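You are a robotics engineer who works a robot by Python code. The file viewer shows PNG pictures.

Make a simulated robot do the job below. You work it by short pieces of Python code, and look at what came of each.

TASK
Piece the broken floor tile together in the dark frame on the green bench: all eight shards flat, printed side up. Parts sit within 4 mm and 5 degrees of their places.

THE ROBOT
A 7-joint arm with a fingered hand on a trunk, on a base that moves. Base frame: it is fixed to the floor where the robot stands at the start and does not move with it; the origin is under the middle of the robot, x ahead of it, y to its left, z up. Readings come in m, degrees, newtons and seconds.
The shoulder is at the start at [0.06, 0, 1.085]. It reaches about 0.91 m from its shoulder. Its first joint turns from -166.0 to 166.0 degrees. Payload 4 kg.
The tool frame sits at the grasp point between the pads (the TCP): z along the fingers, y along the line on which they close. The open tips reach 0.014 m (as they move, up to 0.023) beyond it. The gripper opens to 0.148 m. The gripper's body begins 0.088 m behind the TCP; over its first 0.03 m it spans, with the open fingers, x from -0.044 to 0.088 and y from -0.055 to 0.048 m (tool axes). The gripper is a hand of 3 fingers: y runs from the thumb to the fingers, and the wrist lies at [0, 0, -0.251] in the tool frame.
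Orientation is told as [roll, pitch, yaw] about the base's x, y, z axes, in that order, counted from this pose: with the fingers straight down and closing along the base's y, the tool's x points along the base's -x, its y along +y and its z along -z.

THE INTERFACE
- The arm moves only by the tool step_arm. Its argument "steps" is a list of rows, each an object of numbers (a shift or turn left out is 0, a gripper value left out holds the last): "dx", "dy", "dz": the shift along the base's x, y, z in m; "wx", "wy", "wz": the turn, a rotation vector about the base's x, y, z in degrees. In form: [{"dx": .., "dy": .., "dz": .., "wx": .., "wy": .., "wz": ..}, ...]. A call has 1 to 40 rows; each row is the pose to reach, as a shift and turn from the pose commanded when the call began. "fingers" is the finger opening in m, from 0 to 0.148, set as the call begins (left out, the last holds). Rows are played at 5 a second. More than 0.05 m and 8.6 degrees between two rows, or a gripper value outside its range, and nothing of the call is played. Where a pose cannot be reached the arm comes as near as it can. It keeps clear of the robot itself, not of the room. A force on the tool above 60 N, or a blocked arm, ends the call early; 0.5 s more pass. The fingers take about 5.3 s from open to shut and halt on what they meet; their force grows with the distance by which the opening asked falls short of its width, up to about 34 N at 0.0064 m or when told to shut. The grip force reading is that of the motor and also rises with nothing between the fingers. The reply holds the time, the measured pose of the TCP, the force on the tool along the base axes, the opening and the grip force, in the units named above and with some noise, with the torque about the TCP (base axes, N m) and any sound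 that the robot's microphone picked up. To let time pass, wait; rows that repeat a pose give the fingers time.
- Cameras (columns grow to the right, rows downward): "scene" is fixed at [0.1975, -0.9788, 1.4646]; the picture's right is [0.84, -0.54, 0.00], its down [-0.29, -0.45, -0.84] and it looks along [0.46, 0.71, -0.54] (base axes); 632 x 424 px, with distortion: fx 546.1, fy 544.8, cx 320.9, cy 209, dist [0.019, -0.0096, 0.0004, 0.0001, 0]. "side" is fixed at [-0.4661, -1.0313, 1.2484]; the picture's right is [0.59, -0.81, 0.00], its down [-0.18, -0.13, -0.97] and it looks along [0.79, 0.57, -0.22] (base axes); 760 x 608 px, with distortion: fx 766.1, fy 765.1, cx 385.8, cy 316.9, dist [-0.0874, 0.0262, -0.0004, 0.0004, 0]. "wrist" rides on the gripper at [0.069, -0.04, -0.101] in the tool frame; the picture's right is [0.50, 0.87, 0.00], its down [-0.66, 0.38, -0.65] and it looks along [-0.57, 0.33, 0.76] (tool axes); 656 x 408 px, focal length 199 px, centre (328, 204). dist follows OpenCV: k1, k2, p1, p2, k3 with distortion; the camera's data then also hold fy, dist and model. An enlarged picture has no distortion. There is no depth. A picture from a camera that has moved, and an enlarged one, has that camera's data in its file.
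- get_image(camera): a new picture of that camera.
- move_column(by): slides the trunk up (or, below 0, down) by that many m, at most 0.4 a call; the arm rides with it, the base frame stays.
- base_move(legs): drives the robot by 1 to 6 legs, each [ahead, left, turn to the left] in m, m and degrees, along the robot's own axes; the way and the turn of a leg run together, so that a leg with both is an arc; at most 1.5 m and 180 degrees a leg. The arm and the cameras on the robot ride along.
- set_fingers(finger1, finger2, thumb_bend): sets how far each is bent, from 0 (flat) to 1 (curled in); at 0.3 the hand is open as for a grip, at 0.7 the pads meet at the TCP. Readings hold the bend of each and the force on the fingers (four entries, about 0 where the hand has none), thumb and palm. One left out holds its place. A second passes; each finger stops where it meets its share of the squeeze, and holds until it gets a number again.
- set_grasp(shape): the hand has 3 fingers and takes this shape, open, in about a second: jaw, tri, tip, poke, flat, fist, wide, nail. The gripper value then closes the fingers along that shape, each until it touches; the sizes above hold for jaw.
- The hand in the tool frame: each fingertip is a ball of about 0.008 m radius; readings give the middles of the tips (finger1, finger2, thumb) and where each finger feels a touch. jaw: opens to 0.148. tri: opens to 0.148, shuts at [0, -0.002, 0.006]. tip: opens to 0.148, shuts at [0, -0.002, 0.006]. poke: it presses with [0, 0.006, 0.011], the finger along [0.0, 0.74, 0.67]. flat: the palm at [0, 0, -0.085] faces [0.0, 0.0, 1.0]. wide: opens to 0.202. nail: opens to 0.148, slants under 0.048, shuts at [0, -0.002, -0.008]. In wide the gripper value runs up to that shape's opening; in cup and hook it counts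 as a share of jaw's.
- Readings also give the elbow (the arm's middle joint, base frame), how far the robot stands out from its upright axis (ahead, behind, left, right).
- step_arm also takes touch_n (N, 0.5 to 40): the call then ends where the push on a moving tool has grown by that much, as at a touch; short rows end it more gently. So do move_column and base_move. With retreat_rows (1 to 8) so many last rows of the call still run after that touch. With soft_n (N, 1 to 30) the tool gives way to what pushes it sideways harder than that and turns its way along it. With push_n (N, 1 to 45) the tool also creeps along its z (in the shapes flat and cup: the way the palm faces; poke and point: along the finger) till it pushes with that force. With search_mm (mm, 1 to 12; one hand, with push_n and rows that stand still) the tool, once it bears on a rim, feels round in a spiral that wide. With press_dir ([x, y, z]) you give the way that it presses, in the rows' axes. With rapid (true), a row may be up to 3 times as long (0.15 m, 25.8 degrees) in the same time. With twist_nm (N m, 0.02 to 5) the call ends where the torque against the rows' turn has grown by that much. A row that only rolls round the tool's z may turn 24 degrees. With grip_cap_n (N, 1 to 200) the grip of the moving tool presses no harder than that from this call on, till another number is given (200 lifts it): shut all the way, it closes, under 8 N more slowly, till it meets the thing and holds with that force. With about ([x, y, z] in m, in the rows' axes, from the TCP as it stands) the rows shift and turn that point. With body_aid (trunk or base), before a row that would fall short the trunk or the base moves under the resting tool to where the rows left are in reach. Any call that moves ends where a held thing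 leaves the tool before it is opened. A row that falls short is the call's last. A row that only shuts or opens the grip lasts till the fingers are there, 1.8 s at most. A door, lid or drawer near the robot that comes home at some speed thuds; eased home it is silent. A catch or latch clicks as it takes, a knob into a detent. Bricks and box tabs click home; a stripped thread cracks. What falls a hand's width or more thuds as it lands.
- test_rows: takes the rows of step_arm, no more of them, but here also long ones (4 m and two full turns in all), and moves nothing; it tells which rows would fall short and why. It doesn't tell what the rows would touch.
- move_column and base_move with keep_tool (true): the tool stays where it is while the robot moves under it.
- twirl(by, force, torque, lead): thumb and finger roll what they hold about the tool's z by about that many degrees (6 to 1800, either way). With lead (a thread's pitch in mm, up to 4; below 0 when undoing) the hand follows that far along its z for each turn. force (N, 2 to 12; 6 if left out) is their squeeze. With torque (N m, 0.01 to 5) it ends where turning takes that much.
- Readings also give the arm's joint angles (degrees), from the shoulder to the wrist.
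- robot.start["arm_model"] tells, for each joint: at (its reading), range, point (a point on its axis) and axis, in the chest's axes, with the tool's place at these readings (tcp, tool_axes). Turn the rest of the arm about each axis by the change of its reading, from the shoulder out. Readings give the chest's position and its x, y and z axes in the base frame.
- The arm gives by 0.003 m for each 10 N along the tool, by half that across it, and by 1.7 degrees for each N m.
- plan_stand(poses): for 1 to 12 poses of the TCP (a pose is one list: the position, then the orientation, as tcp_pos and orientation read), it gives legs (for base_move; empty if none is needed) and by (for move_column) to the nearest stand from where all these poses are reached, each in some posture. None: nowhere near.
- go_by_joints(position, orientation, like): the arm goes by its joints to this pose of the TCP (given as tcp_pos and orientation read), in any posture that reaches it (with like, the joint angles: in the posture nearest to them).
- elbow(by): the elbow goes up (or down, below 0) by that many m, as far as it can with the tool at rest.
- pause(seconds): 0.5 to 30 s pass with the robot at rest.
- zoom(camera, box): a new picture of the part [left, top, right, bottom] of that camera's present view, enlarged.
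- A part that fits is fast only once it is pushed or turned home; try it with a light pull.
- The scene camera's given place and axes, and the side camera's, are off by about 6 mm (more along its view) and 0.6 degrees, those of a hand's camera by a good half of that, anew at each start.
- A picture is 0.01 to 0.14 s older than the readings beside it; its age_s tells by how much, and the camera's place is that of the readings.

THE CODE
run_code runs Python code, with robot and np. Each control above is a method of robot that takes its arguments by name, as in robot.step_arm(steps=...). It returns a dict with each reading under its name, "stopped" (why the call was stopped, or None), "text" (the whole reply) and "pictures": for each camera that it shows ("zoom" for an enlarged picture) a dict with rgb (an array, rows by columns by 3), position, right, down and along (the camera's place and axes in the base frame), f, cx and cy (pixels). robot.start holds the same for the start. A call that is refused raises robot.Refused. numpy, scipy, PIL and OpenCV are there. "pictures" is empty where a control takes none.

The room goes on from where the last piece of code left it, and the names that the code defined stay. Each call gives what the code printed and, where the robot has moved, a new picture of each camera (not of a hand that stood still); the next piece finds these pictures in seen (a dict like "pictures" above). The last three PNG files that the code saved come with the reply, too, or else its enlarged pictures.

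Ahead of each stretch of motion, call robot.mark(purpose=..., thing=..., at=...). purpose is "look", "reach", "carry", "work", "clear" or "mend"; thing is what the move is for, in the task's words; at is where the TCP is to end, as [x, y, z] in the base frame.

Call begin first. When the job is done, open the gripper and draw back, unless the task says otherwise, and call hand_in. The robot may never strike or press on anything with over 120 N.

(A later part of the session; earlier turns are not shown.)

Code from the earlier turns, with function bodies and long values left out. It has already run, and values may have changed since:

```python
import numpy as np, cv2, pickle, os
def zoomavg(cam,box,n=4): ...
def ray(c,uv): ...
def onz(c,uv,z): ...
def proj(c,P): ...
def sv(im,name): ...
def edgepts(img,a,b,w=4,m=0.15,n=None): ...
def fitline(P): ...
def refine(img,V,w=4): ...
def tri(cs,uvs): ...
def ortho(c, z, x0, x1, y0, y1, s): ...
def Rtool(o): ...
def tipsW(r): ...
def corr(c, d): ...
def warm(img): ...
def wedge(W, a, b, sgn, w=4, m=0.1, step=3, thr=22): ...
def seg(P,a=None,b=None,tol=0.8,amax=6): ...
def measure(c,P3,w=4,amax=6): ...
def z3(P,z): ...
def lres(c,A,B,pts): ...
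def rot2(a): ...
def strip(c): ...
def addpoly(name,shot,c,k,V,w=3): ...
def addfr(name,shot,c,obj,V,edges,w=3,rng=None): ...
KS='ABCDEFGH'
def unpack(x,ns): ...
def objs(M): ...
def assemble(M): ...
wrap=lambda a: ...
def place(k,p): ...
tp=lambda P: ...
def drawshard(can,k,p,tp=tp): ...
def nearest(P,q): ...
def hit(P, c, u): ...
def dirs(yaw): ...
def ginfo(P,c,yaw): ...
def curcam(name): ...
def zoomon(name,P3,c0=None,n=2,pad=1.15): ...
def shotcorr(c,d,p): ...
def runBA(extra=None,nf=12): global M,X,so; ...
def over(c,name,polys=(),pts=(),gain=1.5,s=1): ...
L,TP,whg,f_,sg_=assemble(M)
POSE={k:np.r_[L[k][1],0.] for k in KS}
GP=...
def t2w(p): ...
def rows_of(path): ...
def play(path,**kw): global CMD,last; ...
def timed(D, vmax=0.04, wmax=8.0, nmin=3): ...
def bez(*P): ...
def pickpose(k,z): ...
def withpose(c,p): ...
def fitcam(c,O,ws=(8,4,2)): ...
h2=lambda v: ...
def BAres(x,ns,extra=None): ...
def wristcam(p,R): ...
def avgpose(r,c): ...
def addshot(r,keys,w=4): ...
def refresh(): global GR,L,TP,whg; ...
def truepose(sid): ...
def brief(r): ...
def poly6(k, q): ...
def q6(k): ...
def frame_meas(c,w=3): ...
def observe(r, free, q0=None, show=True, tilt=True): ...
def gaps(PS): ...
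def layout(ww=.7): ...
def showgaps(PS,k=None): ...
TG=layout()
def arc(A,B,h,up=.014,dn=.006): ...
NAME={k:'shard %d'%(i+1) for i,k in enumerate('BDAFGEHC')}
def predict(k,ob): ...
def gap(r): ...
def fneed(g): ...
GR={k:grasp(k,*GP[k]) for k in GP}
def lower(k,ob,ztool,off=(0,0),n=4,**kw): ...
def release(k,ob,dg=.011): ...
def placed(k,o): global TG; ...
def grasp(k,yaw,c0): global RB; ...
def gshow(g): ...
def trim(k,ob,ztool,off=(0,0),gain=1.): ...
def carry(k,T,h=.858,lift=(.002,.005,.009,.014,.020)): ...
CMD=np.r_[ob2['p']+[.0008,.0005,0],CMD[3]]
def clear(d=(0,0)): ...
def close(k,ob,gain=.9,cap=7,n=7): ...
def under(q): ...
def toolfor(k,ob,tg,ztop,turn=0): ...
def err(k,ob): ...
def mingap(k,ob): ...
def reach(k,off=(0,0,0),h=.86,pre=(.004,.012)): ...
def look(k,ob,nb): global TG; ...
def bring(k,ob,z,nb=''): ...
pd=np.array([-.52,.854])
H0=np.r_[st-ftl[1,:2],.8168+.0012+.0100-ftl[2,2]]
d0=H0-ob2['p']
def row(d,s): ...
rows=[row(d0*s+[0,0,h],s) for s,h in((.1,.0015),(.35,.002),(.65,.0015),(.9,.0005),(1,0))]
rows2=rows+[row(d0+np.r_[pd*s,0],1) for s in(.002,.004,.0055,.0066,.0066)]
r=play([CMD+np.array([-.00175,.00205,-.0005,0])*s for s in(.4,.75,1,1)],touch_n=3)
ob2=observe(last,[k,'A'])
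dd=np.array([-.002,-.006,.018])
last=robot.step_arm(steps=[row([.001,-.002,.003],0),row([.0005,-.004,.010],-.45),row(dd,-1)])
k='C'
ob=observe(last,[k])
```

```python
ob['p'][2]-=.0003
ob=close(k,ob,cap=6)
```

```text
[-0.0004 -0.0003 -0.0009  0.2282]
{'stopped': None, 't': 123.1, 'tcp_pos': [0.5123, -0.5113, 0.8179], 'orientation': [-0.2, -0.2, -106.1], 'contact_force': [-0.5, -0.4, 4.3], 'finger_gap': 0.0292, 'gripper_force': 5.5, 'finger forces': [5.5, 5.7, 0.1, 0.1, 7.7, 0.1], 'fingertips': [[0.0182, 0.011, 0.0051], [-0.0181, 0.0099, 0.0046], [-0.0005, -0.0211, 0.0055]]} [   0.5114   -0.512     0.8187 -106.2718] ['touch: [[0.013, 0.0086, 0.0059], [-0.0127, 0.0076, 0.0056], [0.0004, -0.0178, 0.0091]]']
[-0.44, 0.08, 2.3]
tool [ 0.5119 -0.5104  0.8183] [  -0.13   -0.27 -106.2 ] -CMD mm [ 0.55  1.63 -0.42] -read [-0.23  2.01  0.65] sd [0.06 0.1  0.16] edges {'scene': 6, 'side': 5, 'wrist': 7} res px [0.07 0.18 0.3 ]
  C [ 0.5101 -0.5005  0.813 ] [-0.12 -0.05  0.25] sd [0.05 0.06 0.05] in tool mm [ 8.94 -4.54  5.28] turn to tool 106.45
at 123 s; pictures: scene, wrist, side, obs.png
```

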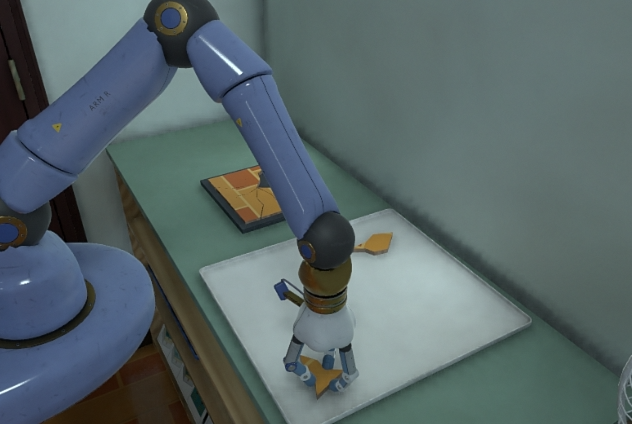

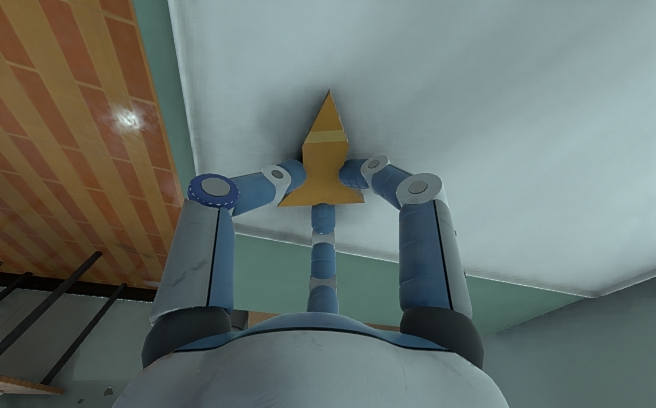

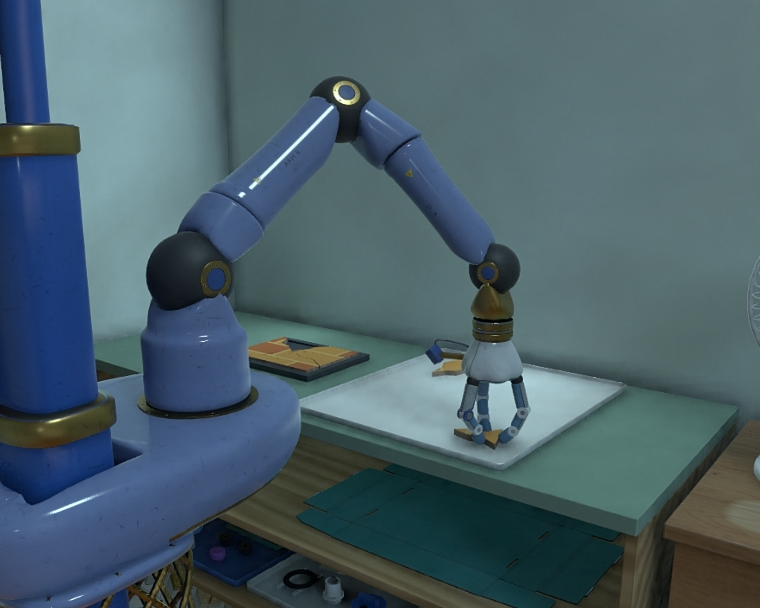

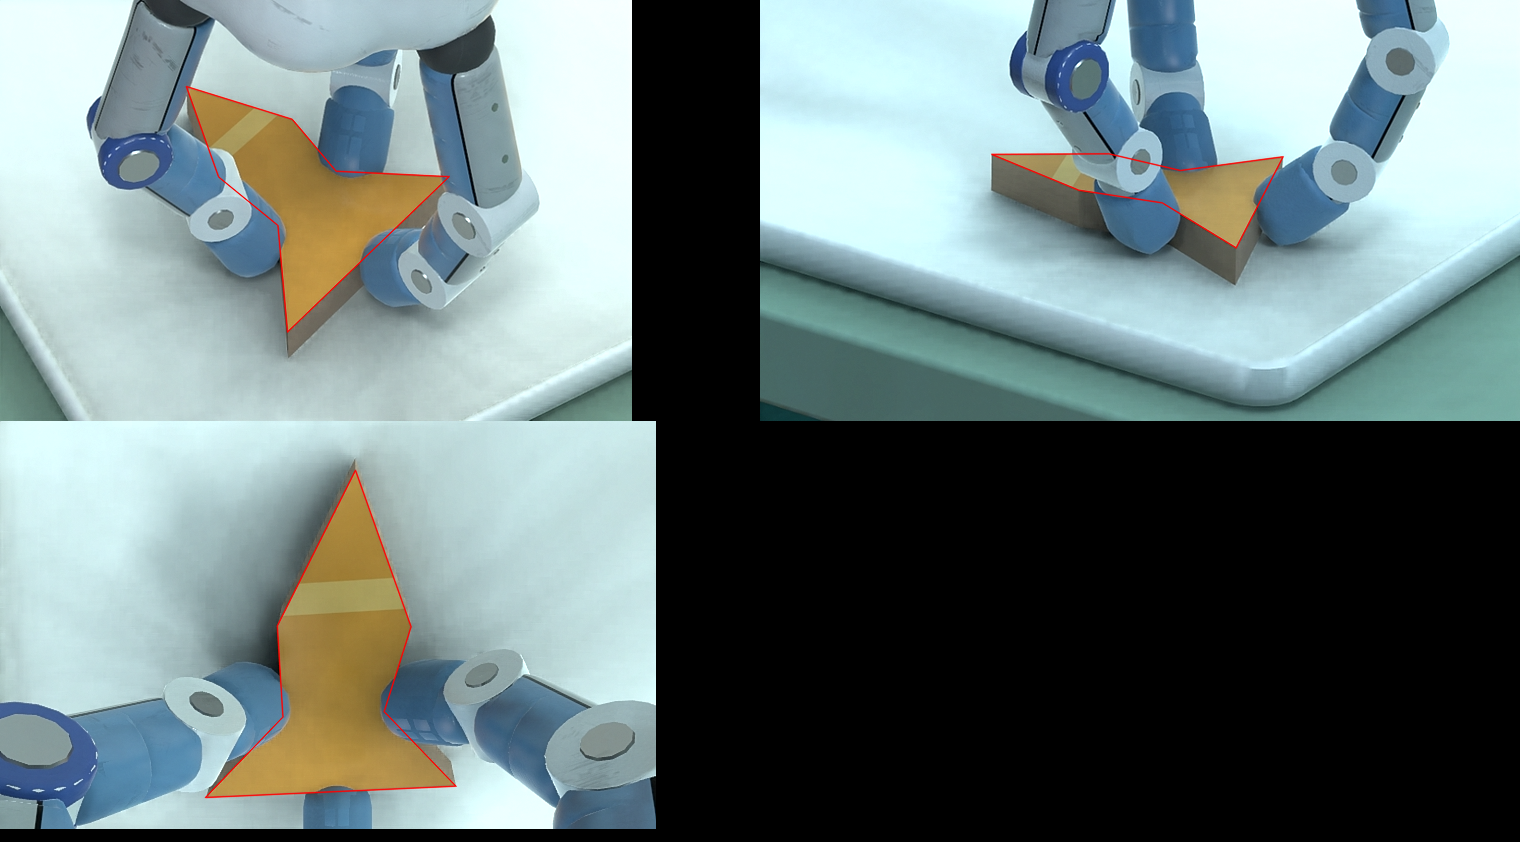

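```python
ob=bring(k,ob,.8335,'B');print(last['joint angles'])
```

```text
[  0.7435   0.043    0.8391 -34.7437]
28 every row is in reach
{'stopped': None, 't': 128.9, 'tcp_pos': [0.7441, 0.0447, 0.8375], 'orientation': [0.2, 0.0, -34.8], 'contact_force': [-0.5, -0.2, 0.3], 'finger_gap': 0.0293, 'gripper_force': 6.2, 'finger forces': [5.3, 4.7, 0.0, 0.0, 4.6, 0.1], 'fingertips': [[0.0182, 0.011, 0.0051], [-0.018, 0.0111, 0.0044], [-0.0011, -0.0201, 0.0056]]} [  0.7435   0.043    0.8391 -34.7437] ['touch: [[0.013, 0.008, 0.0049], [-0.0129, 0.0082, 0.0048], [0.0006, -0.0151, 0.0054]]']
tool [0.7425 0.044  0.837 ] [  0.03  -0.06 -34.81] -CMD mm [-1.    0.97 -2.15] -read [-1.53 -0.2  -0.13] sd [0.04 0.04 0.06] edges {'scene': 13, 'side': 11, 'wrist': 37} res px [0.17 0.51 1.29]
  C [0.7327 0.0455 0.8316] [ 0.16 -0.24 72.13] sd [0.06 0.05 0.05] in tool mm [ 9.02 -4.35  5.31] turn to tool 106.94
  B [ 0.7261 -0.0169  0.8168] [  -0.01   -0.08 -183.51] sd [0.04 0.05 0.04] in tool mm [-21.21 -59.31  20.16] turn to tool -148.7
  off target mm [-0.64  1.44] deg 0.37 corner z [831.5 831.6 831.7 831.8 831.6 831.6 831.5]
{'Cw3': (1.42, 1.77), 'BC': (1.86, 3.18)}
[-37.7, 70.4, -28.5, 44.2, 28.6, 70.3, -38.5]
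at 129 s; pictures: scene, wrist, side, obs.png
```

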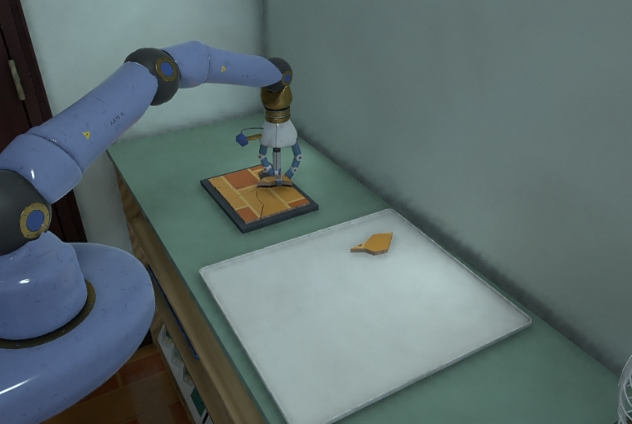

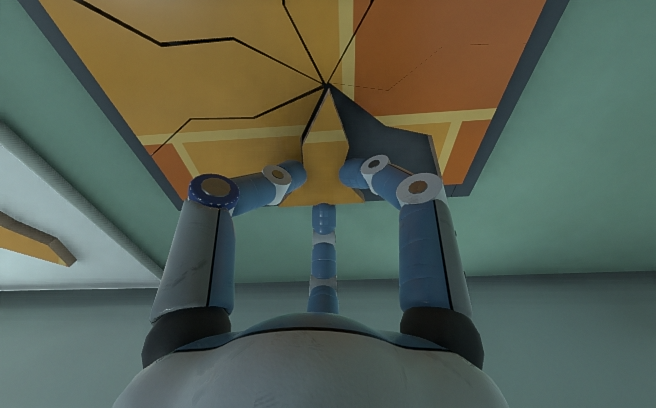

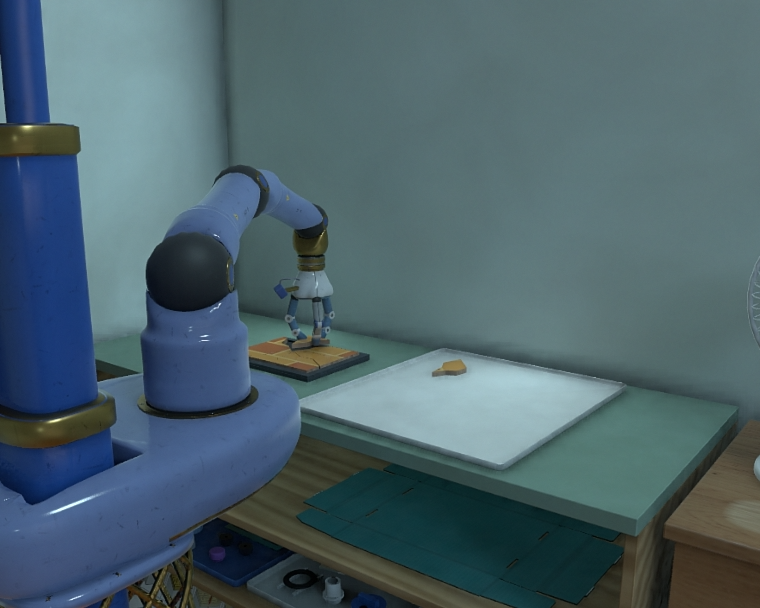

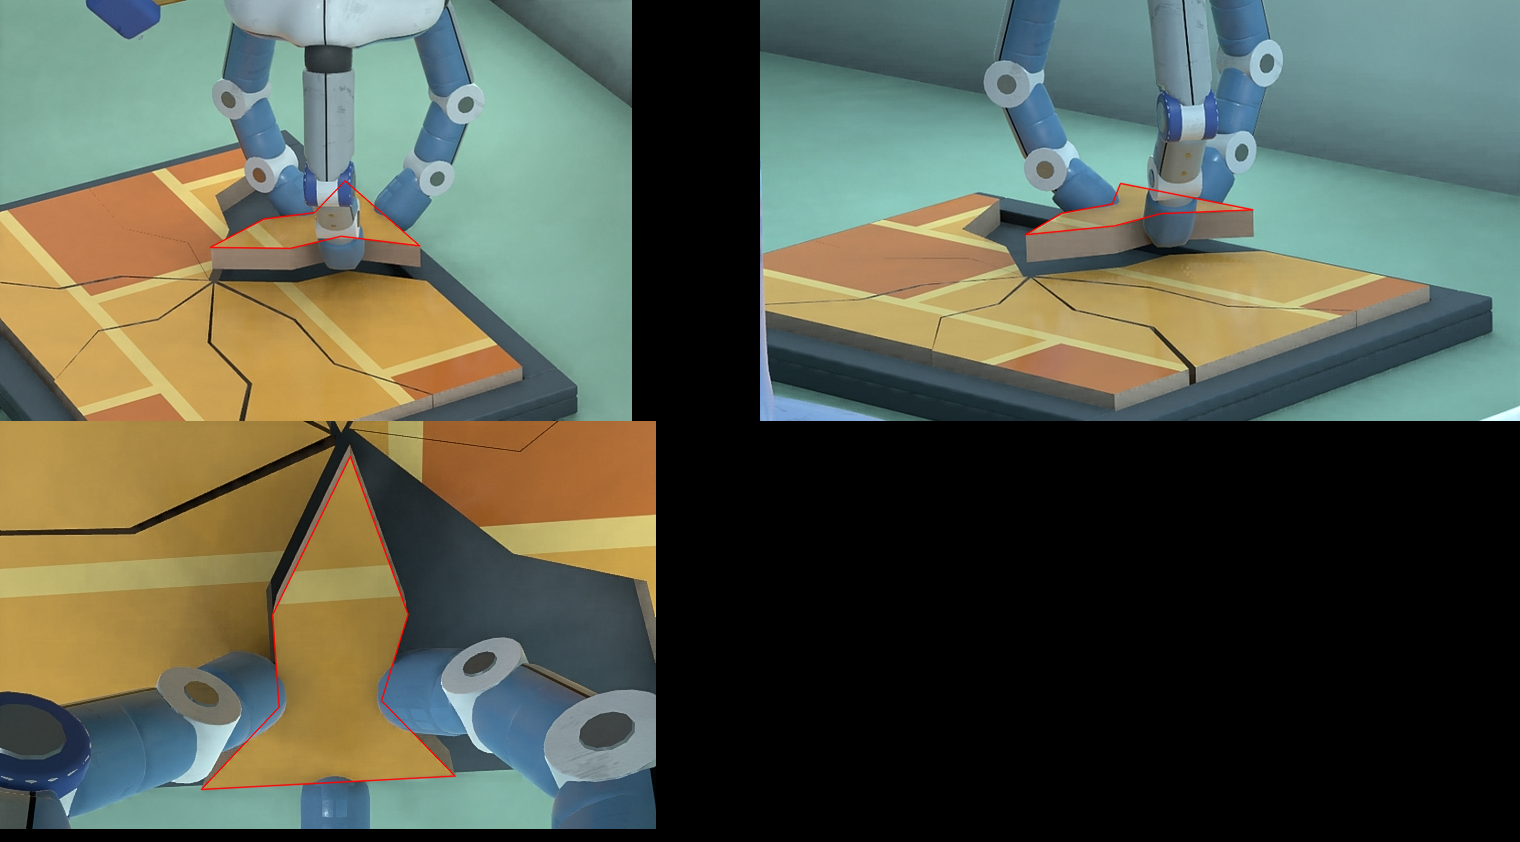

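```python
lower(k,ob,.8327,(-.00035,.00025),n=3)
ob=look(k,ob,'B')
```

```text
{'stopped': None, 't': 130.1, 'tcp_pos': [0.7447, 0.0421, 0.8333], 'orientation': [0.1, 0.0, -35.3], 'contact_force': [-1.3, 0.7, -0.2], 'finger_gap': 0.0293, 'gripper_force': 6.2, 'finger forces': [5.2, 4.8, 0.1, 0.0, 4.6, 0.0], 'fingertips': [[0.0182, 0.011, 0.0051], [-0.018, 0.0111, 0.0044], [-0.0011, -0.0201, 0.0056]]} [  0.7438   0.0417   0.8348 -35.1136] ['touch: [[0.0135, 0.0082, 0.0048], [-0.013, 0.0078, 0.0048], [0.001, -0.0154, 0.0045]]']
tool [0.7432 0.0413 0.8332] [  0.01  -0.07 -35.33] -CMD mm [-0.59 -0.39 -1.68] -read [-1.41  0.2  -0.13] sd [0.04 0.04 0.06] edges {'scene': 14, 'side': 10, 'wrist': 36} res px [0.22 0.6  1.36]
  C [0.7332 0.043  0.8283] [ 0.01 -0.04 71.62] sd [0.07 0.05 0.05] in tool mm [ 9.16 -4.43  4.89] turn to tool 106.95
  B [ 0.7261 -0.0168  0.8168] [  -0.02   -0.02 -183.47] sd [0.04 0.06 0.04] in tool mm [-19.66 -57.34  16.38] turn to tool -148.15
  off target mm [-0.12 -1.1 ] deg -0.14 corner z [828.2 828.3 828.3 828.3 828.3 828.3 828.2]
{'Cw3': (0.94, 1.17), 'BC': (0.43, 0.68)}
at 130 s; pictures: scene, wrist, side, obs.png
```

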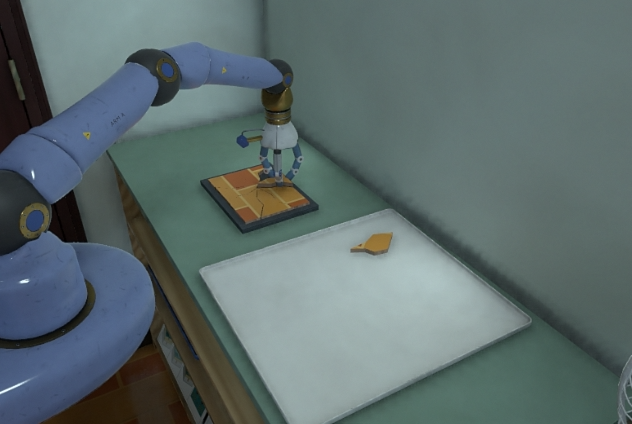

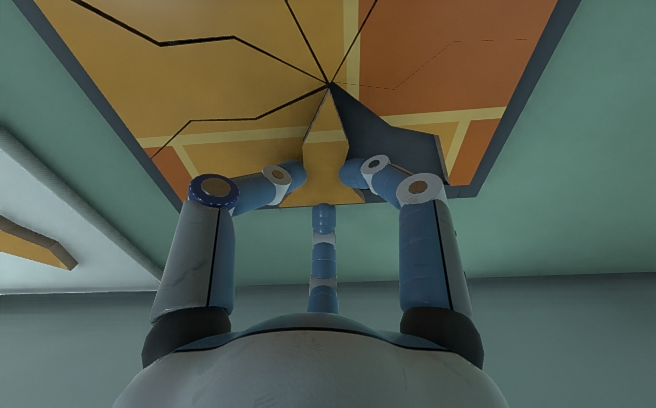

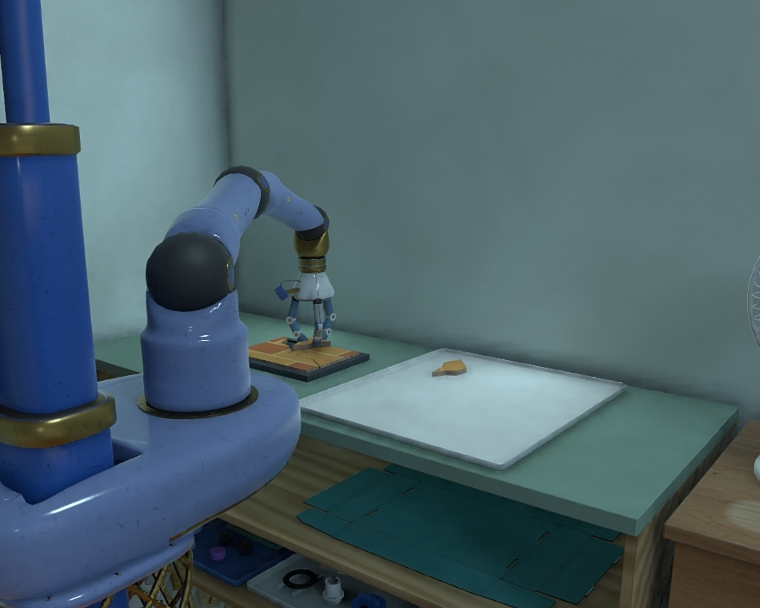

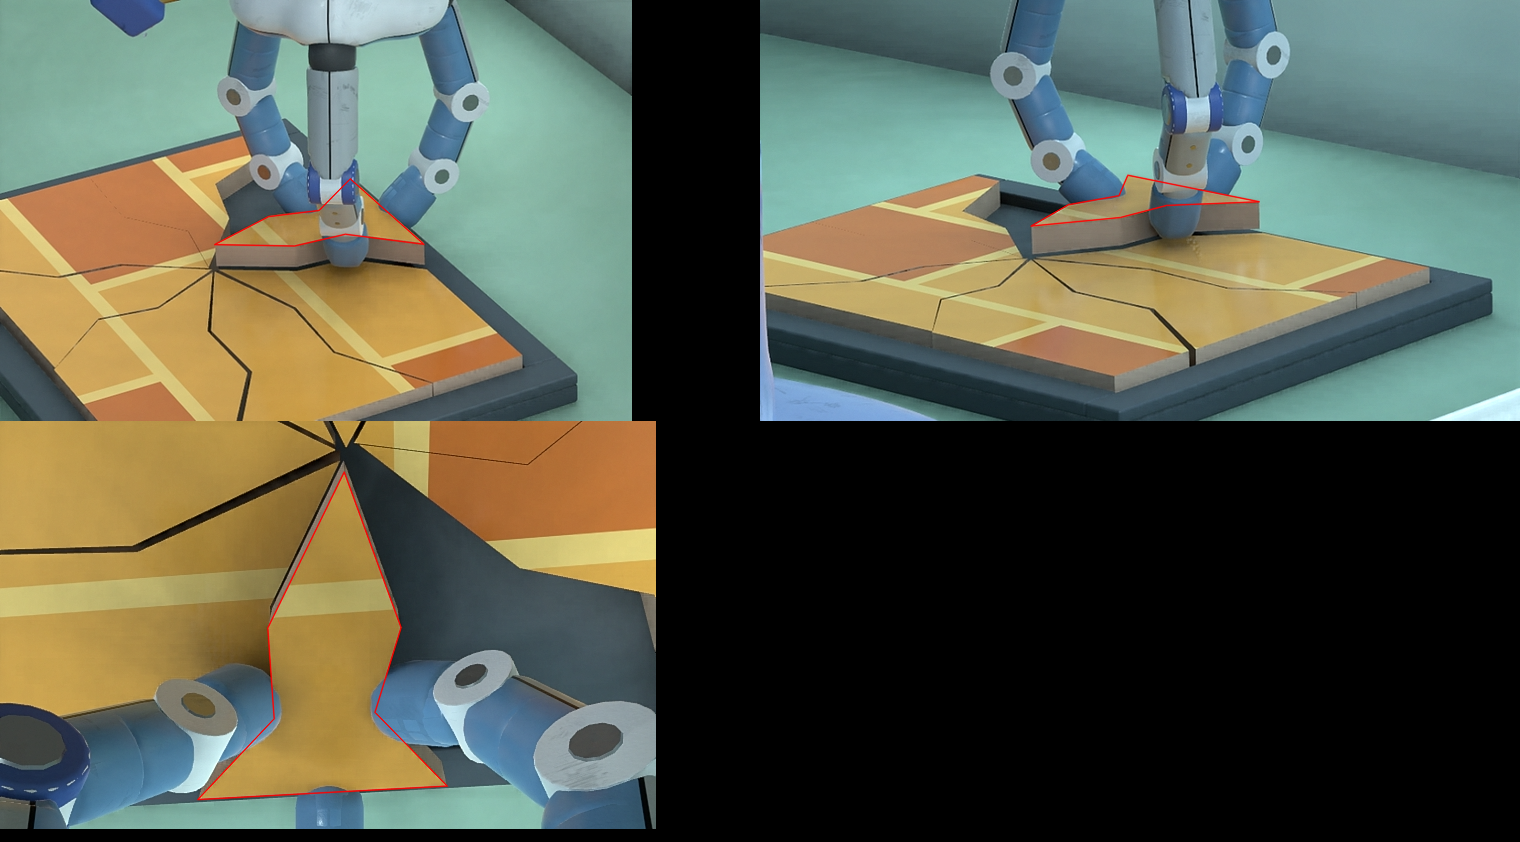

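```python
T=CMD+[0,.0005,-.0007,0];r=play([T,T]);brief(r)
ob=look(k,ob,'B')
```

```text
{'stopped': None, 't': 130.5, 'tcp_pos': [0.7458, 0.0439, 0.832], 'orientation': [0.1, 0.0, -35.3], 'contact_force': [-0.1, 0.7, 0.7], 'finger_gap': 0.0293, 'gripper_force': 6.1, 'finger forces': [5.2, 4.7, 0.1, 0.0, 4.6, 0.0], 'fingertips': [[0.0182, 0.011, 0.0051], [-0.018, 0.0111, 0.0044], [-0.0011, -0.0201, 0.0056]]} [  0.7438   0.0422   0.8341 -35.1136] ['touch: [[0.0126, 0.0079, 0.0046], [-0.0128, 0.0076, 0.0049], [0.0005, -0.0151, 0.0052]]']
tool [0.7439 0.0425 0.8329] [  0.04  -0.08 -35.32] -CMD mm [ 0.11  0.29 -1.28] -read [-1.18 -0.61  0.26] sd [0.04 0.05 0.06] edges {'scene': 14, 'side': 10, 'wrist': 33} res px [0.14 0.52 0.97]
  C [0.734  0.0442 0.8276] [ 0.07 -0.28 71.61] sd [0.06 0.06 0.05] in tool mm [ 9.06 -4.37  5.25] turn to tool 106.92
  B [ 0.7261 -0.0168  0.8168] [  -0.04   -0.03 -183.48] sd [0.05 0.06 0.04] in tool mm [-19.74 -58.74  16.06] turn to tool -148.16
  off target mm [0.74 0.09] deg -0.14 corner z [827.4 827.5 827.6 827.8 827.7 827.6 827.5]
{'Cw3': (0.1, 0.34), 'BC': (1.88, 1.95)}
at 131 s; pictures: scene, wrist, side, obs.png
```

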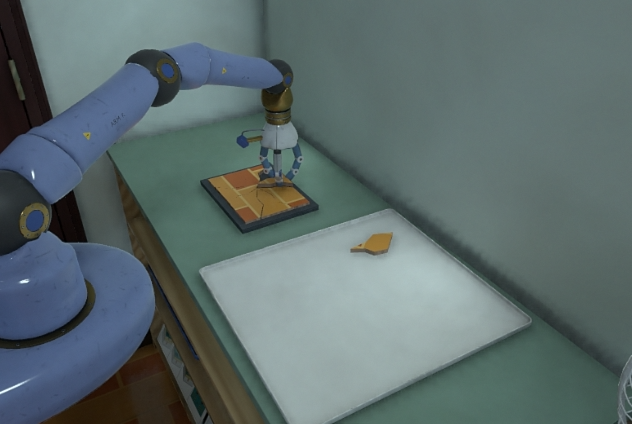

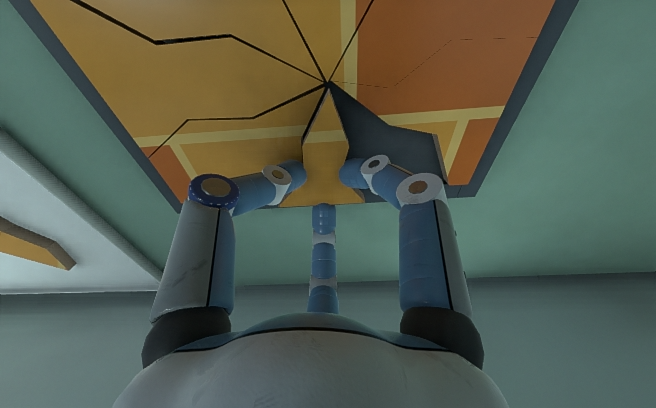

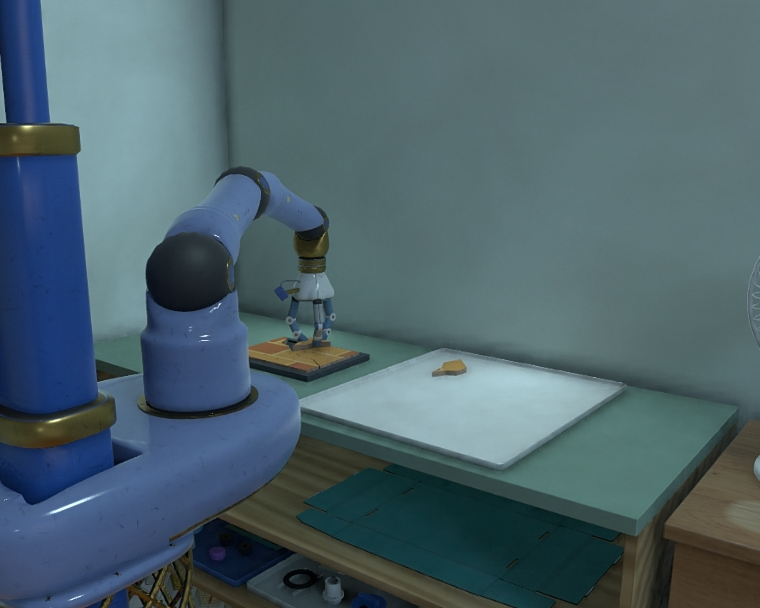

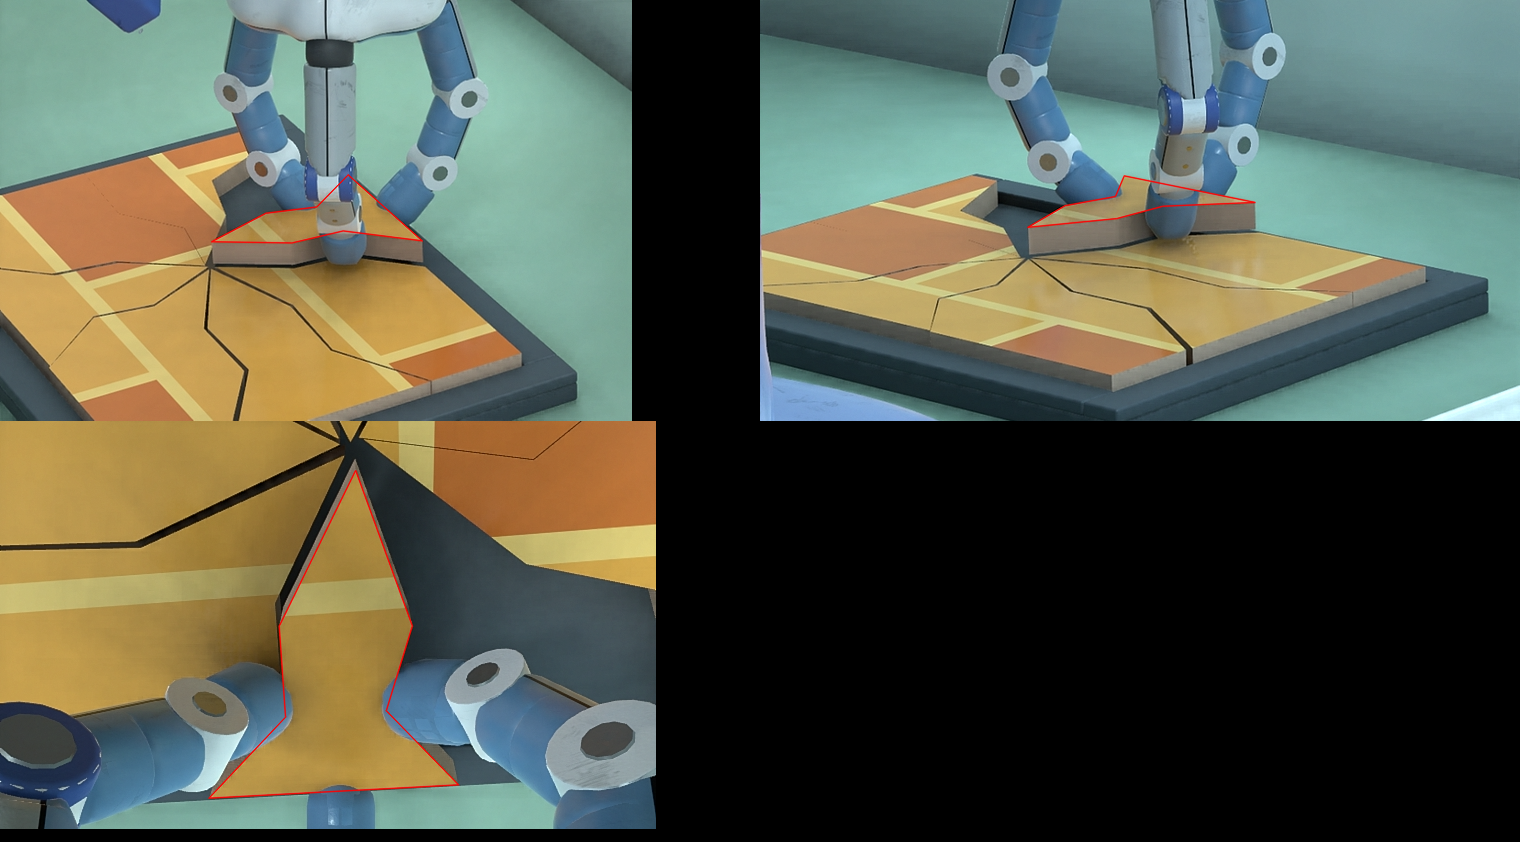

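```python
robot.mark(purpose='carry',thing=NAME[k],at=[float(v) for v in CMD[:3]+[-.0005,-.0001,-.0015]])
T=CMD+[-.0005,-.0001,-.0003,0]; r=play([T,T]); brief(r); ob=look(k,ob,'B'); print(ob['p'])
```

```text
{'stopped': None, 't': 131.0, 'tcp_pos': [0.743, 0.0426, 0.8318], 'orientation': [0.1, 0.0, -35.3], 'contact_force': [0.8, -0.2, -0.2], 'finger_gap': 0.0293, 'gripper_force': 5.8, 'finger forces': [5.2, 4.7, 0.0, 0.0, 4.9, 0.0], 'fingertips': [[0.0182, 0.011, 0.0051], [-0.018, 0.0111, 0.0044], [-0.0011, -0.0201, 0.0056]]} [  0.7433   0.0421   0.8338 -35.1136] ['touch: [[0.0128, 0.0084, 0.005], [-0.0128, 0.0082, 0.0056], [0.0005, -0.0148, 0.0061]]']
tool [0.7425 0.0423 0.8323] [  0.02  -0.08 -35.31] -CMD mm [-0.76  0.19 -1.53] -read [-1.33  0.19  0.63] sd [0.04 0.04 0.05] edges {'scene': 14, 'side': 10, 'wrist': 36} res px [0.14 0.48 1.3 ]
  C [0.7327 0.044  0.827 ] [ 0.07 -0.3  71.65] sd [0.06 0.05 0.05] in tool mm [ 9.04 -4.32  5.3 ] turn to tool 106.95
  B [ 0.7261 -0.0168  0.8168] [  -0.1    0.  -183.5] sd [0.05 0.06 0.04] in tool mm [-20.77 -57.78  15.56] turn to tool -148.19
  off target mm [-0.59 -0.09] deg -0.1 corner z [826.8 826.9 827.  827.2 827.1 827.  826.9]
{'Cw3': (1.45, 1.64), 'BC': (0.79, 1.63)}
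[0.7425 0.0423 0.8323]
at 131 s; pictures: scene, wrist, side, obs.png
```

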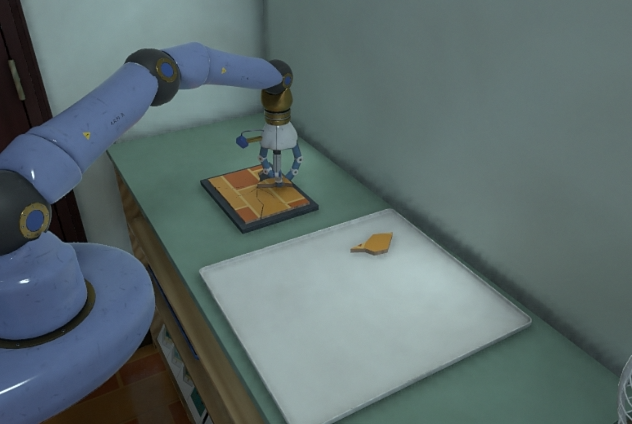

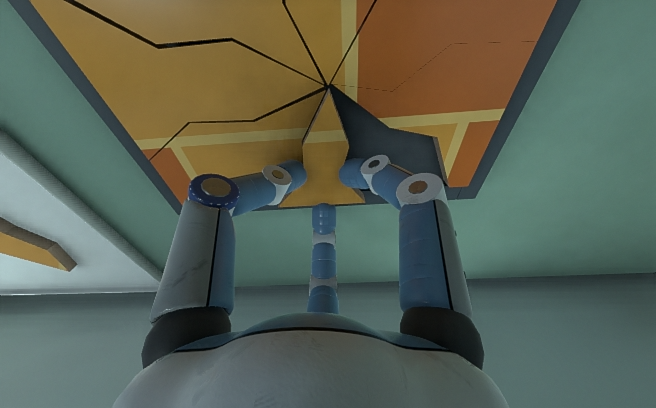

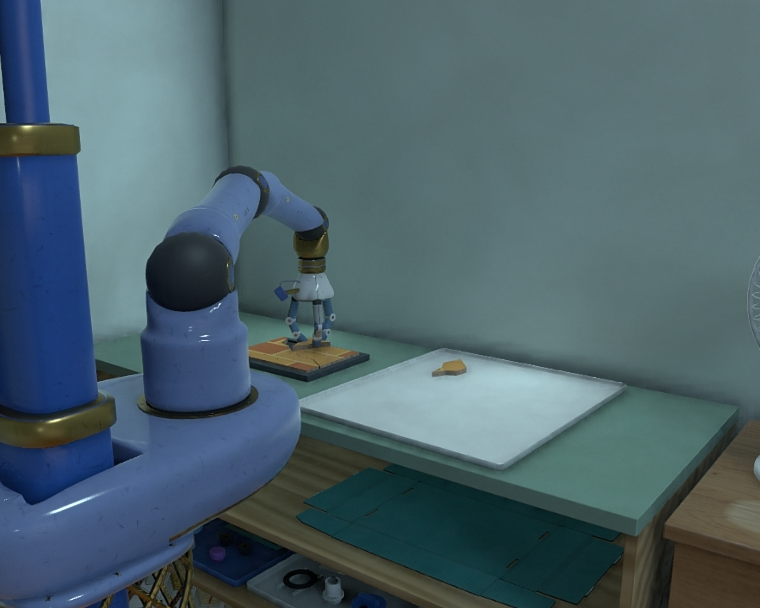

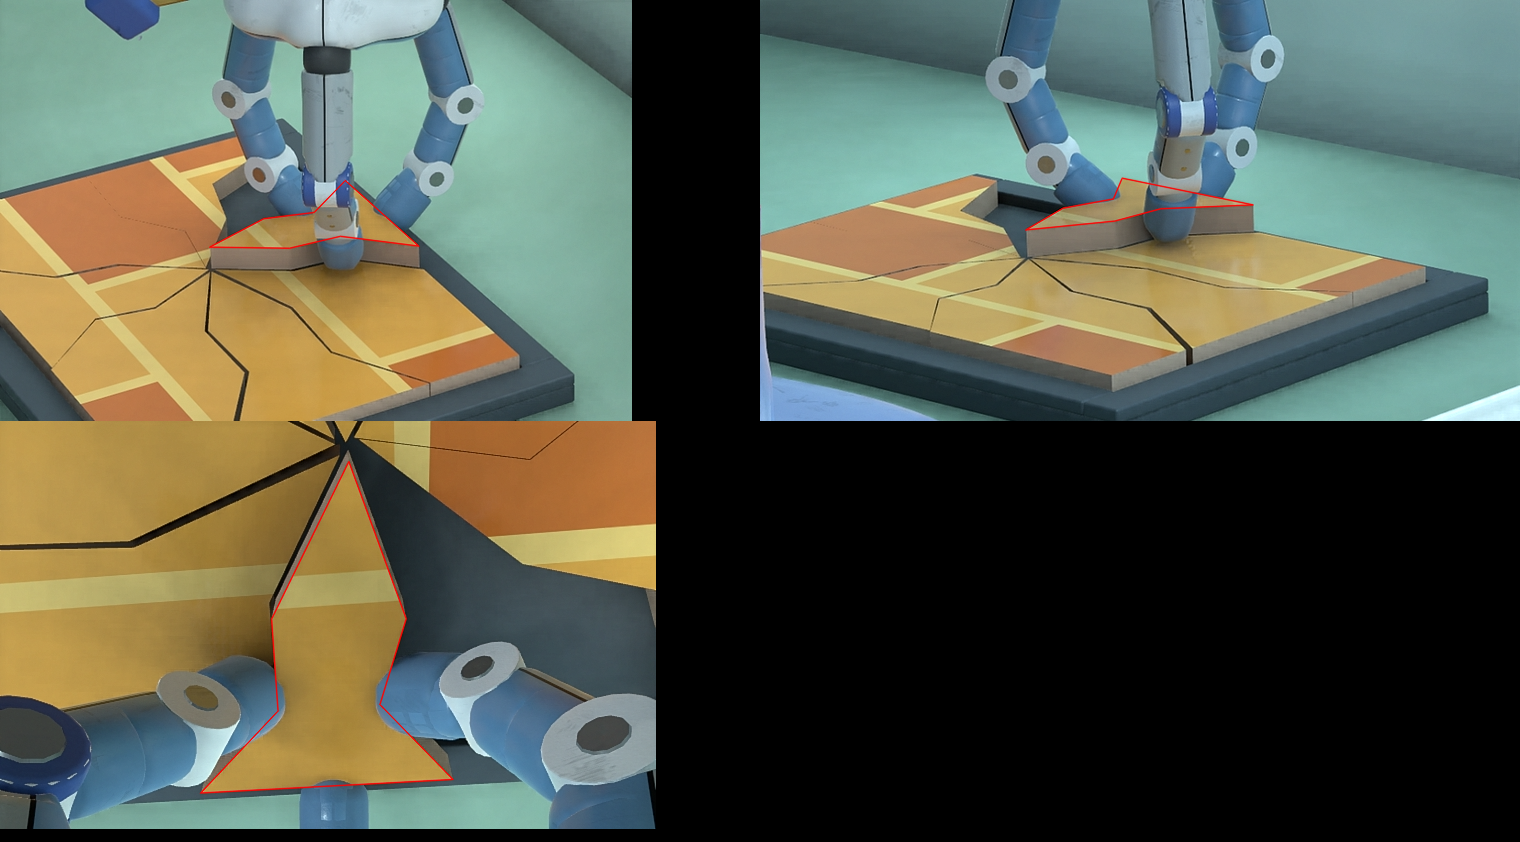

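```python
ob2=release(k,ob,.009)
```

```text
{'stopped': None, 't': 132.5, 'tcp_pos': [0.7431, 0.0425, 0.8322], 'orientation': [0.0, 0.0, -35.3], 'contact_force': [1.5, 1.4, 0.5], 'finger_gap': 0.0381, 'gripper_force': 0.1, 'finger forces': [0.1, 0.0, 0.0, 0.1, 0.6, 0.0], 'fingertips': [[0.0234, 0.013, 0.0064], [-0.0232, 0.013, 0.0058], [-0.0005, -0.0259, 0.0054]]} [  0.7433   0.0421   0.8338 -35.1136] ['touch: [-, -, [0.0006, -0.0293, 0.0148]]']
tool [0.7426 0.0423 0.8327] [  0.    -0.08 -35.32] -CMD mm [-0.69  0.15 -1.17] -read [-1.32  0.2   0.62] sd [0.03 0.03 0.05] edges {'scene': 6, 'side': 5, 'wrist': 38} res px [0.22 0.6  1.3 ]
  C [0.7333 0.0447 0.8169] [-0.3   0.03 71.9 ] sd [0.05 0.04 0.05] in tool mm [ 9.02 -3.45 15.8 ] turn to tool 107.22
  off target mm [-0.04  0.5 ] deg 0.15 corner z [816.9 816.8 816.8 816.7 817.  816.9 816.9]
{'Cw3': (0.94, 1.04), 'BC': (1.58, 2.3)}
  moved mm [  0.61   0.66 -10.13] 0.26
at 133 s; pictures: scene, wrist, side, obs.png
```

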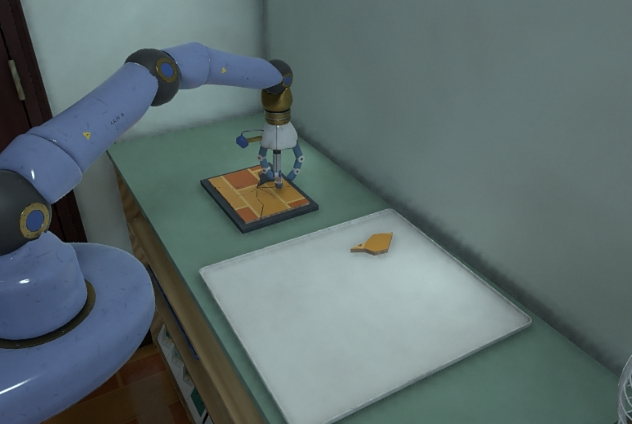

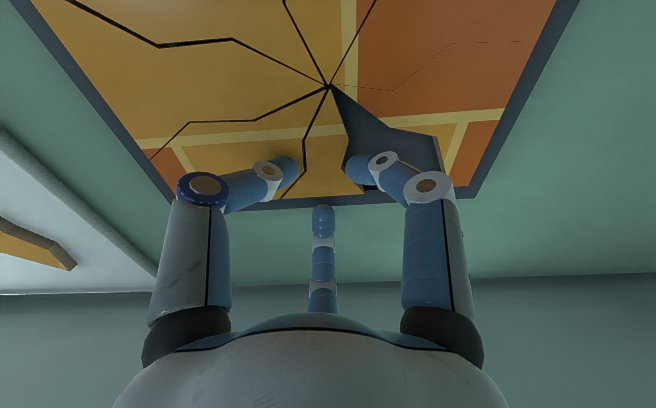

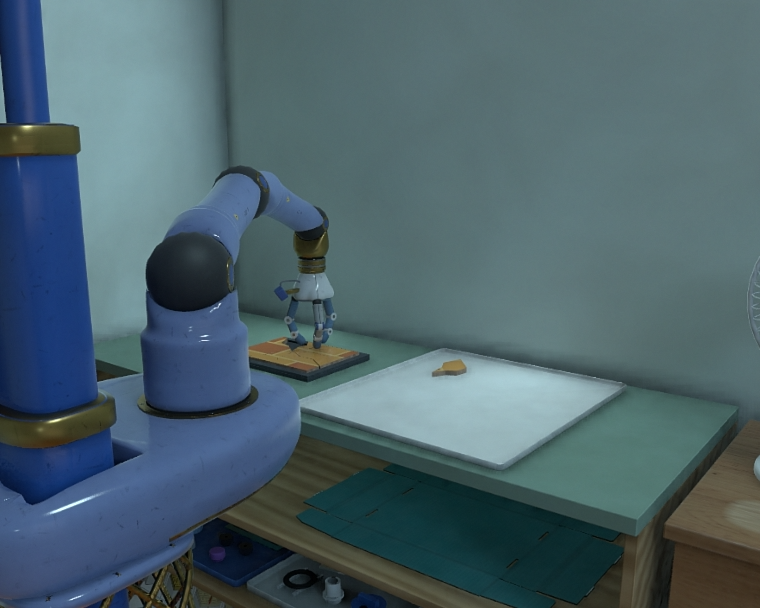

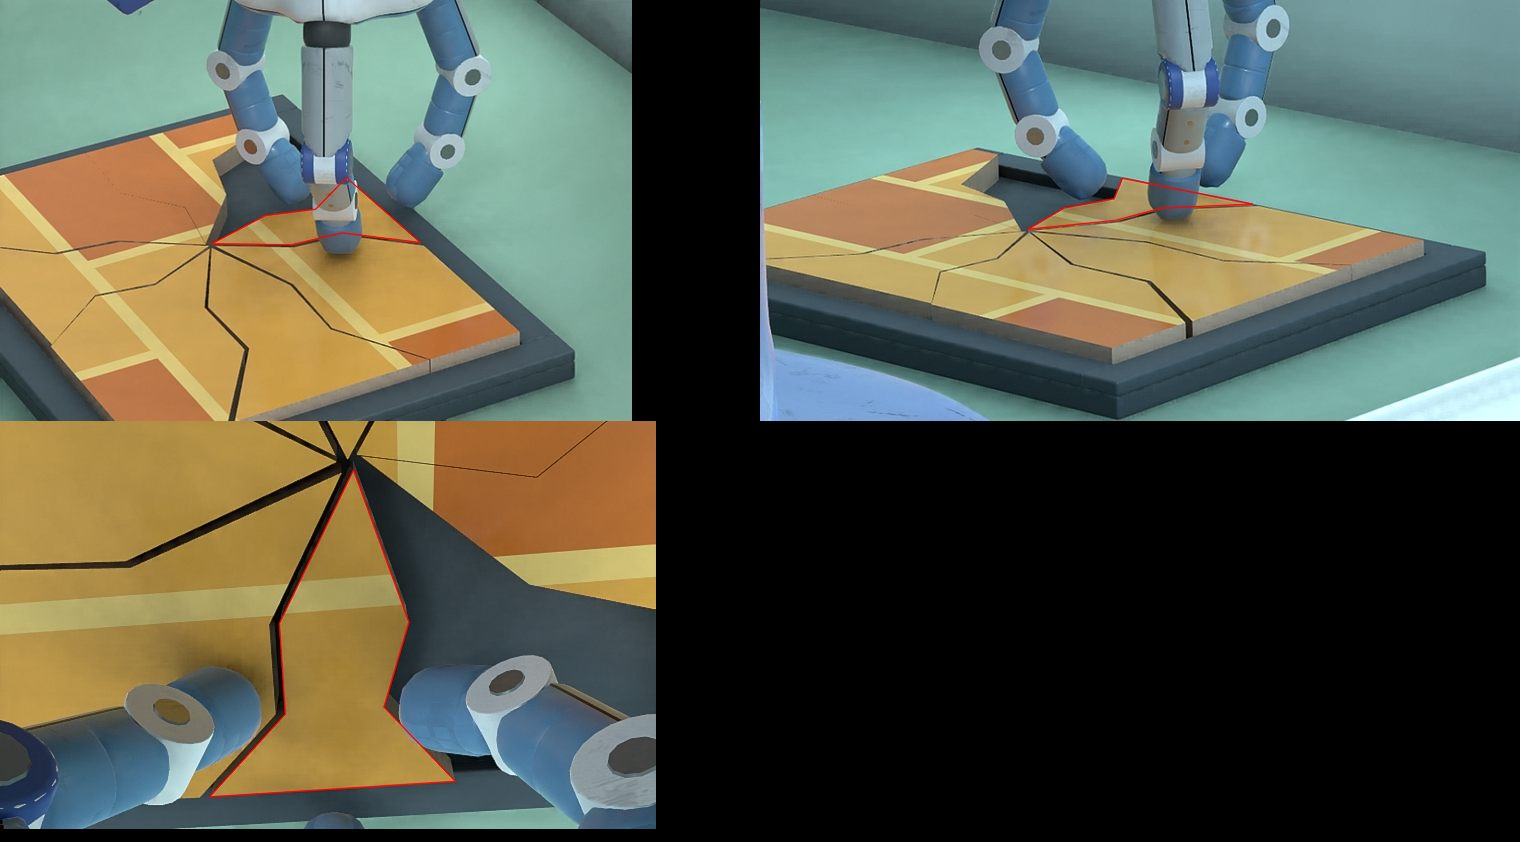

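```python
placed('C',ob2)
showgaps(TG,'F'); showgaps(TG,'C'); showgaps(TG,'E'); showgaps(TG,'B'); showgaps(TG,'H')
for j in KS:
    n=t2w(TP[j]); print(j, ((TG[j]-n)[:2]*1000).round(2), round(wrap(np.degrees(TG[j][2]-n[2])),2))
print(place('F',TG['F']).round(4)); print(place('C',TG['C']).round(4))
```

```text
{'Fw3': (0.87, 1.16), 'CF': (1.09, 1.48), 'FE': (0.92, 2.28)}
{'Cw3': (0.94, 1.03), 'BC': (1.63, 2.35), 'CF': (1.09, 1.48)}
{'Ew3': (2.8, 2.83), 'Ew2': (-0.08, -0.05), 'FE': (0.92, 2.28), 'EA': (0.2, 0.49)}
{'Bw0': (0.95, 1.18), 'Bw3': (0.73, 1.05), 'HB': (0.85, 2.11), 'BC': (1.63, 2.35)}
{'Hw0': (0.3, 0.88), 'DH': (0.87, 2.44), 'HB': (0.85, 2.11)}
A [-0.99  1.55] 0.06
B [ 0.67 -0.29] -0.25
C [0.57 1.43] 0.1
D [-0.96 -0.44] -0.34
E [-1.27  1.51] -0.05
F [0.49 1.99] -0.23
G [0.   0.18] 0.13
H [ 0.16 -0.8 ] 0.37
[[0.7609 0.1348]
 [0.7591 0.0739]
 [0.7351 0.0568]
 [0.7153 0.0633]
 [0.6862 0.0545]
 [0.7124 0.0868]
 [0.7211 0.1163]]
[[0.6862 0.0529]
 [0.7154 0.0619]
 [0.7354 0.0555]
 [0.7592 0.0726]
 [0.7578 0.0084]
 [0.7349 0.0324]
 [0.7129 0.0348]]
at 133 s; pictures: none, as the robot has not moved
```

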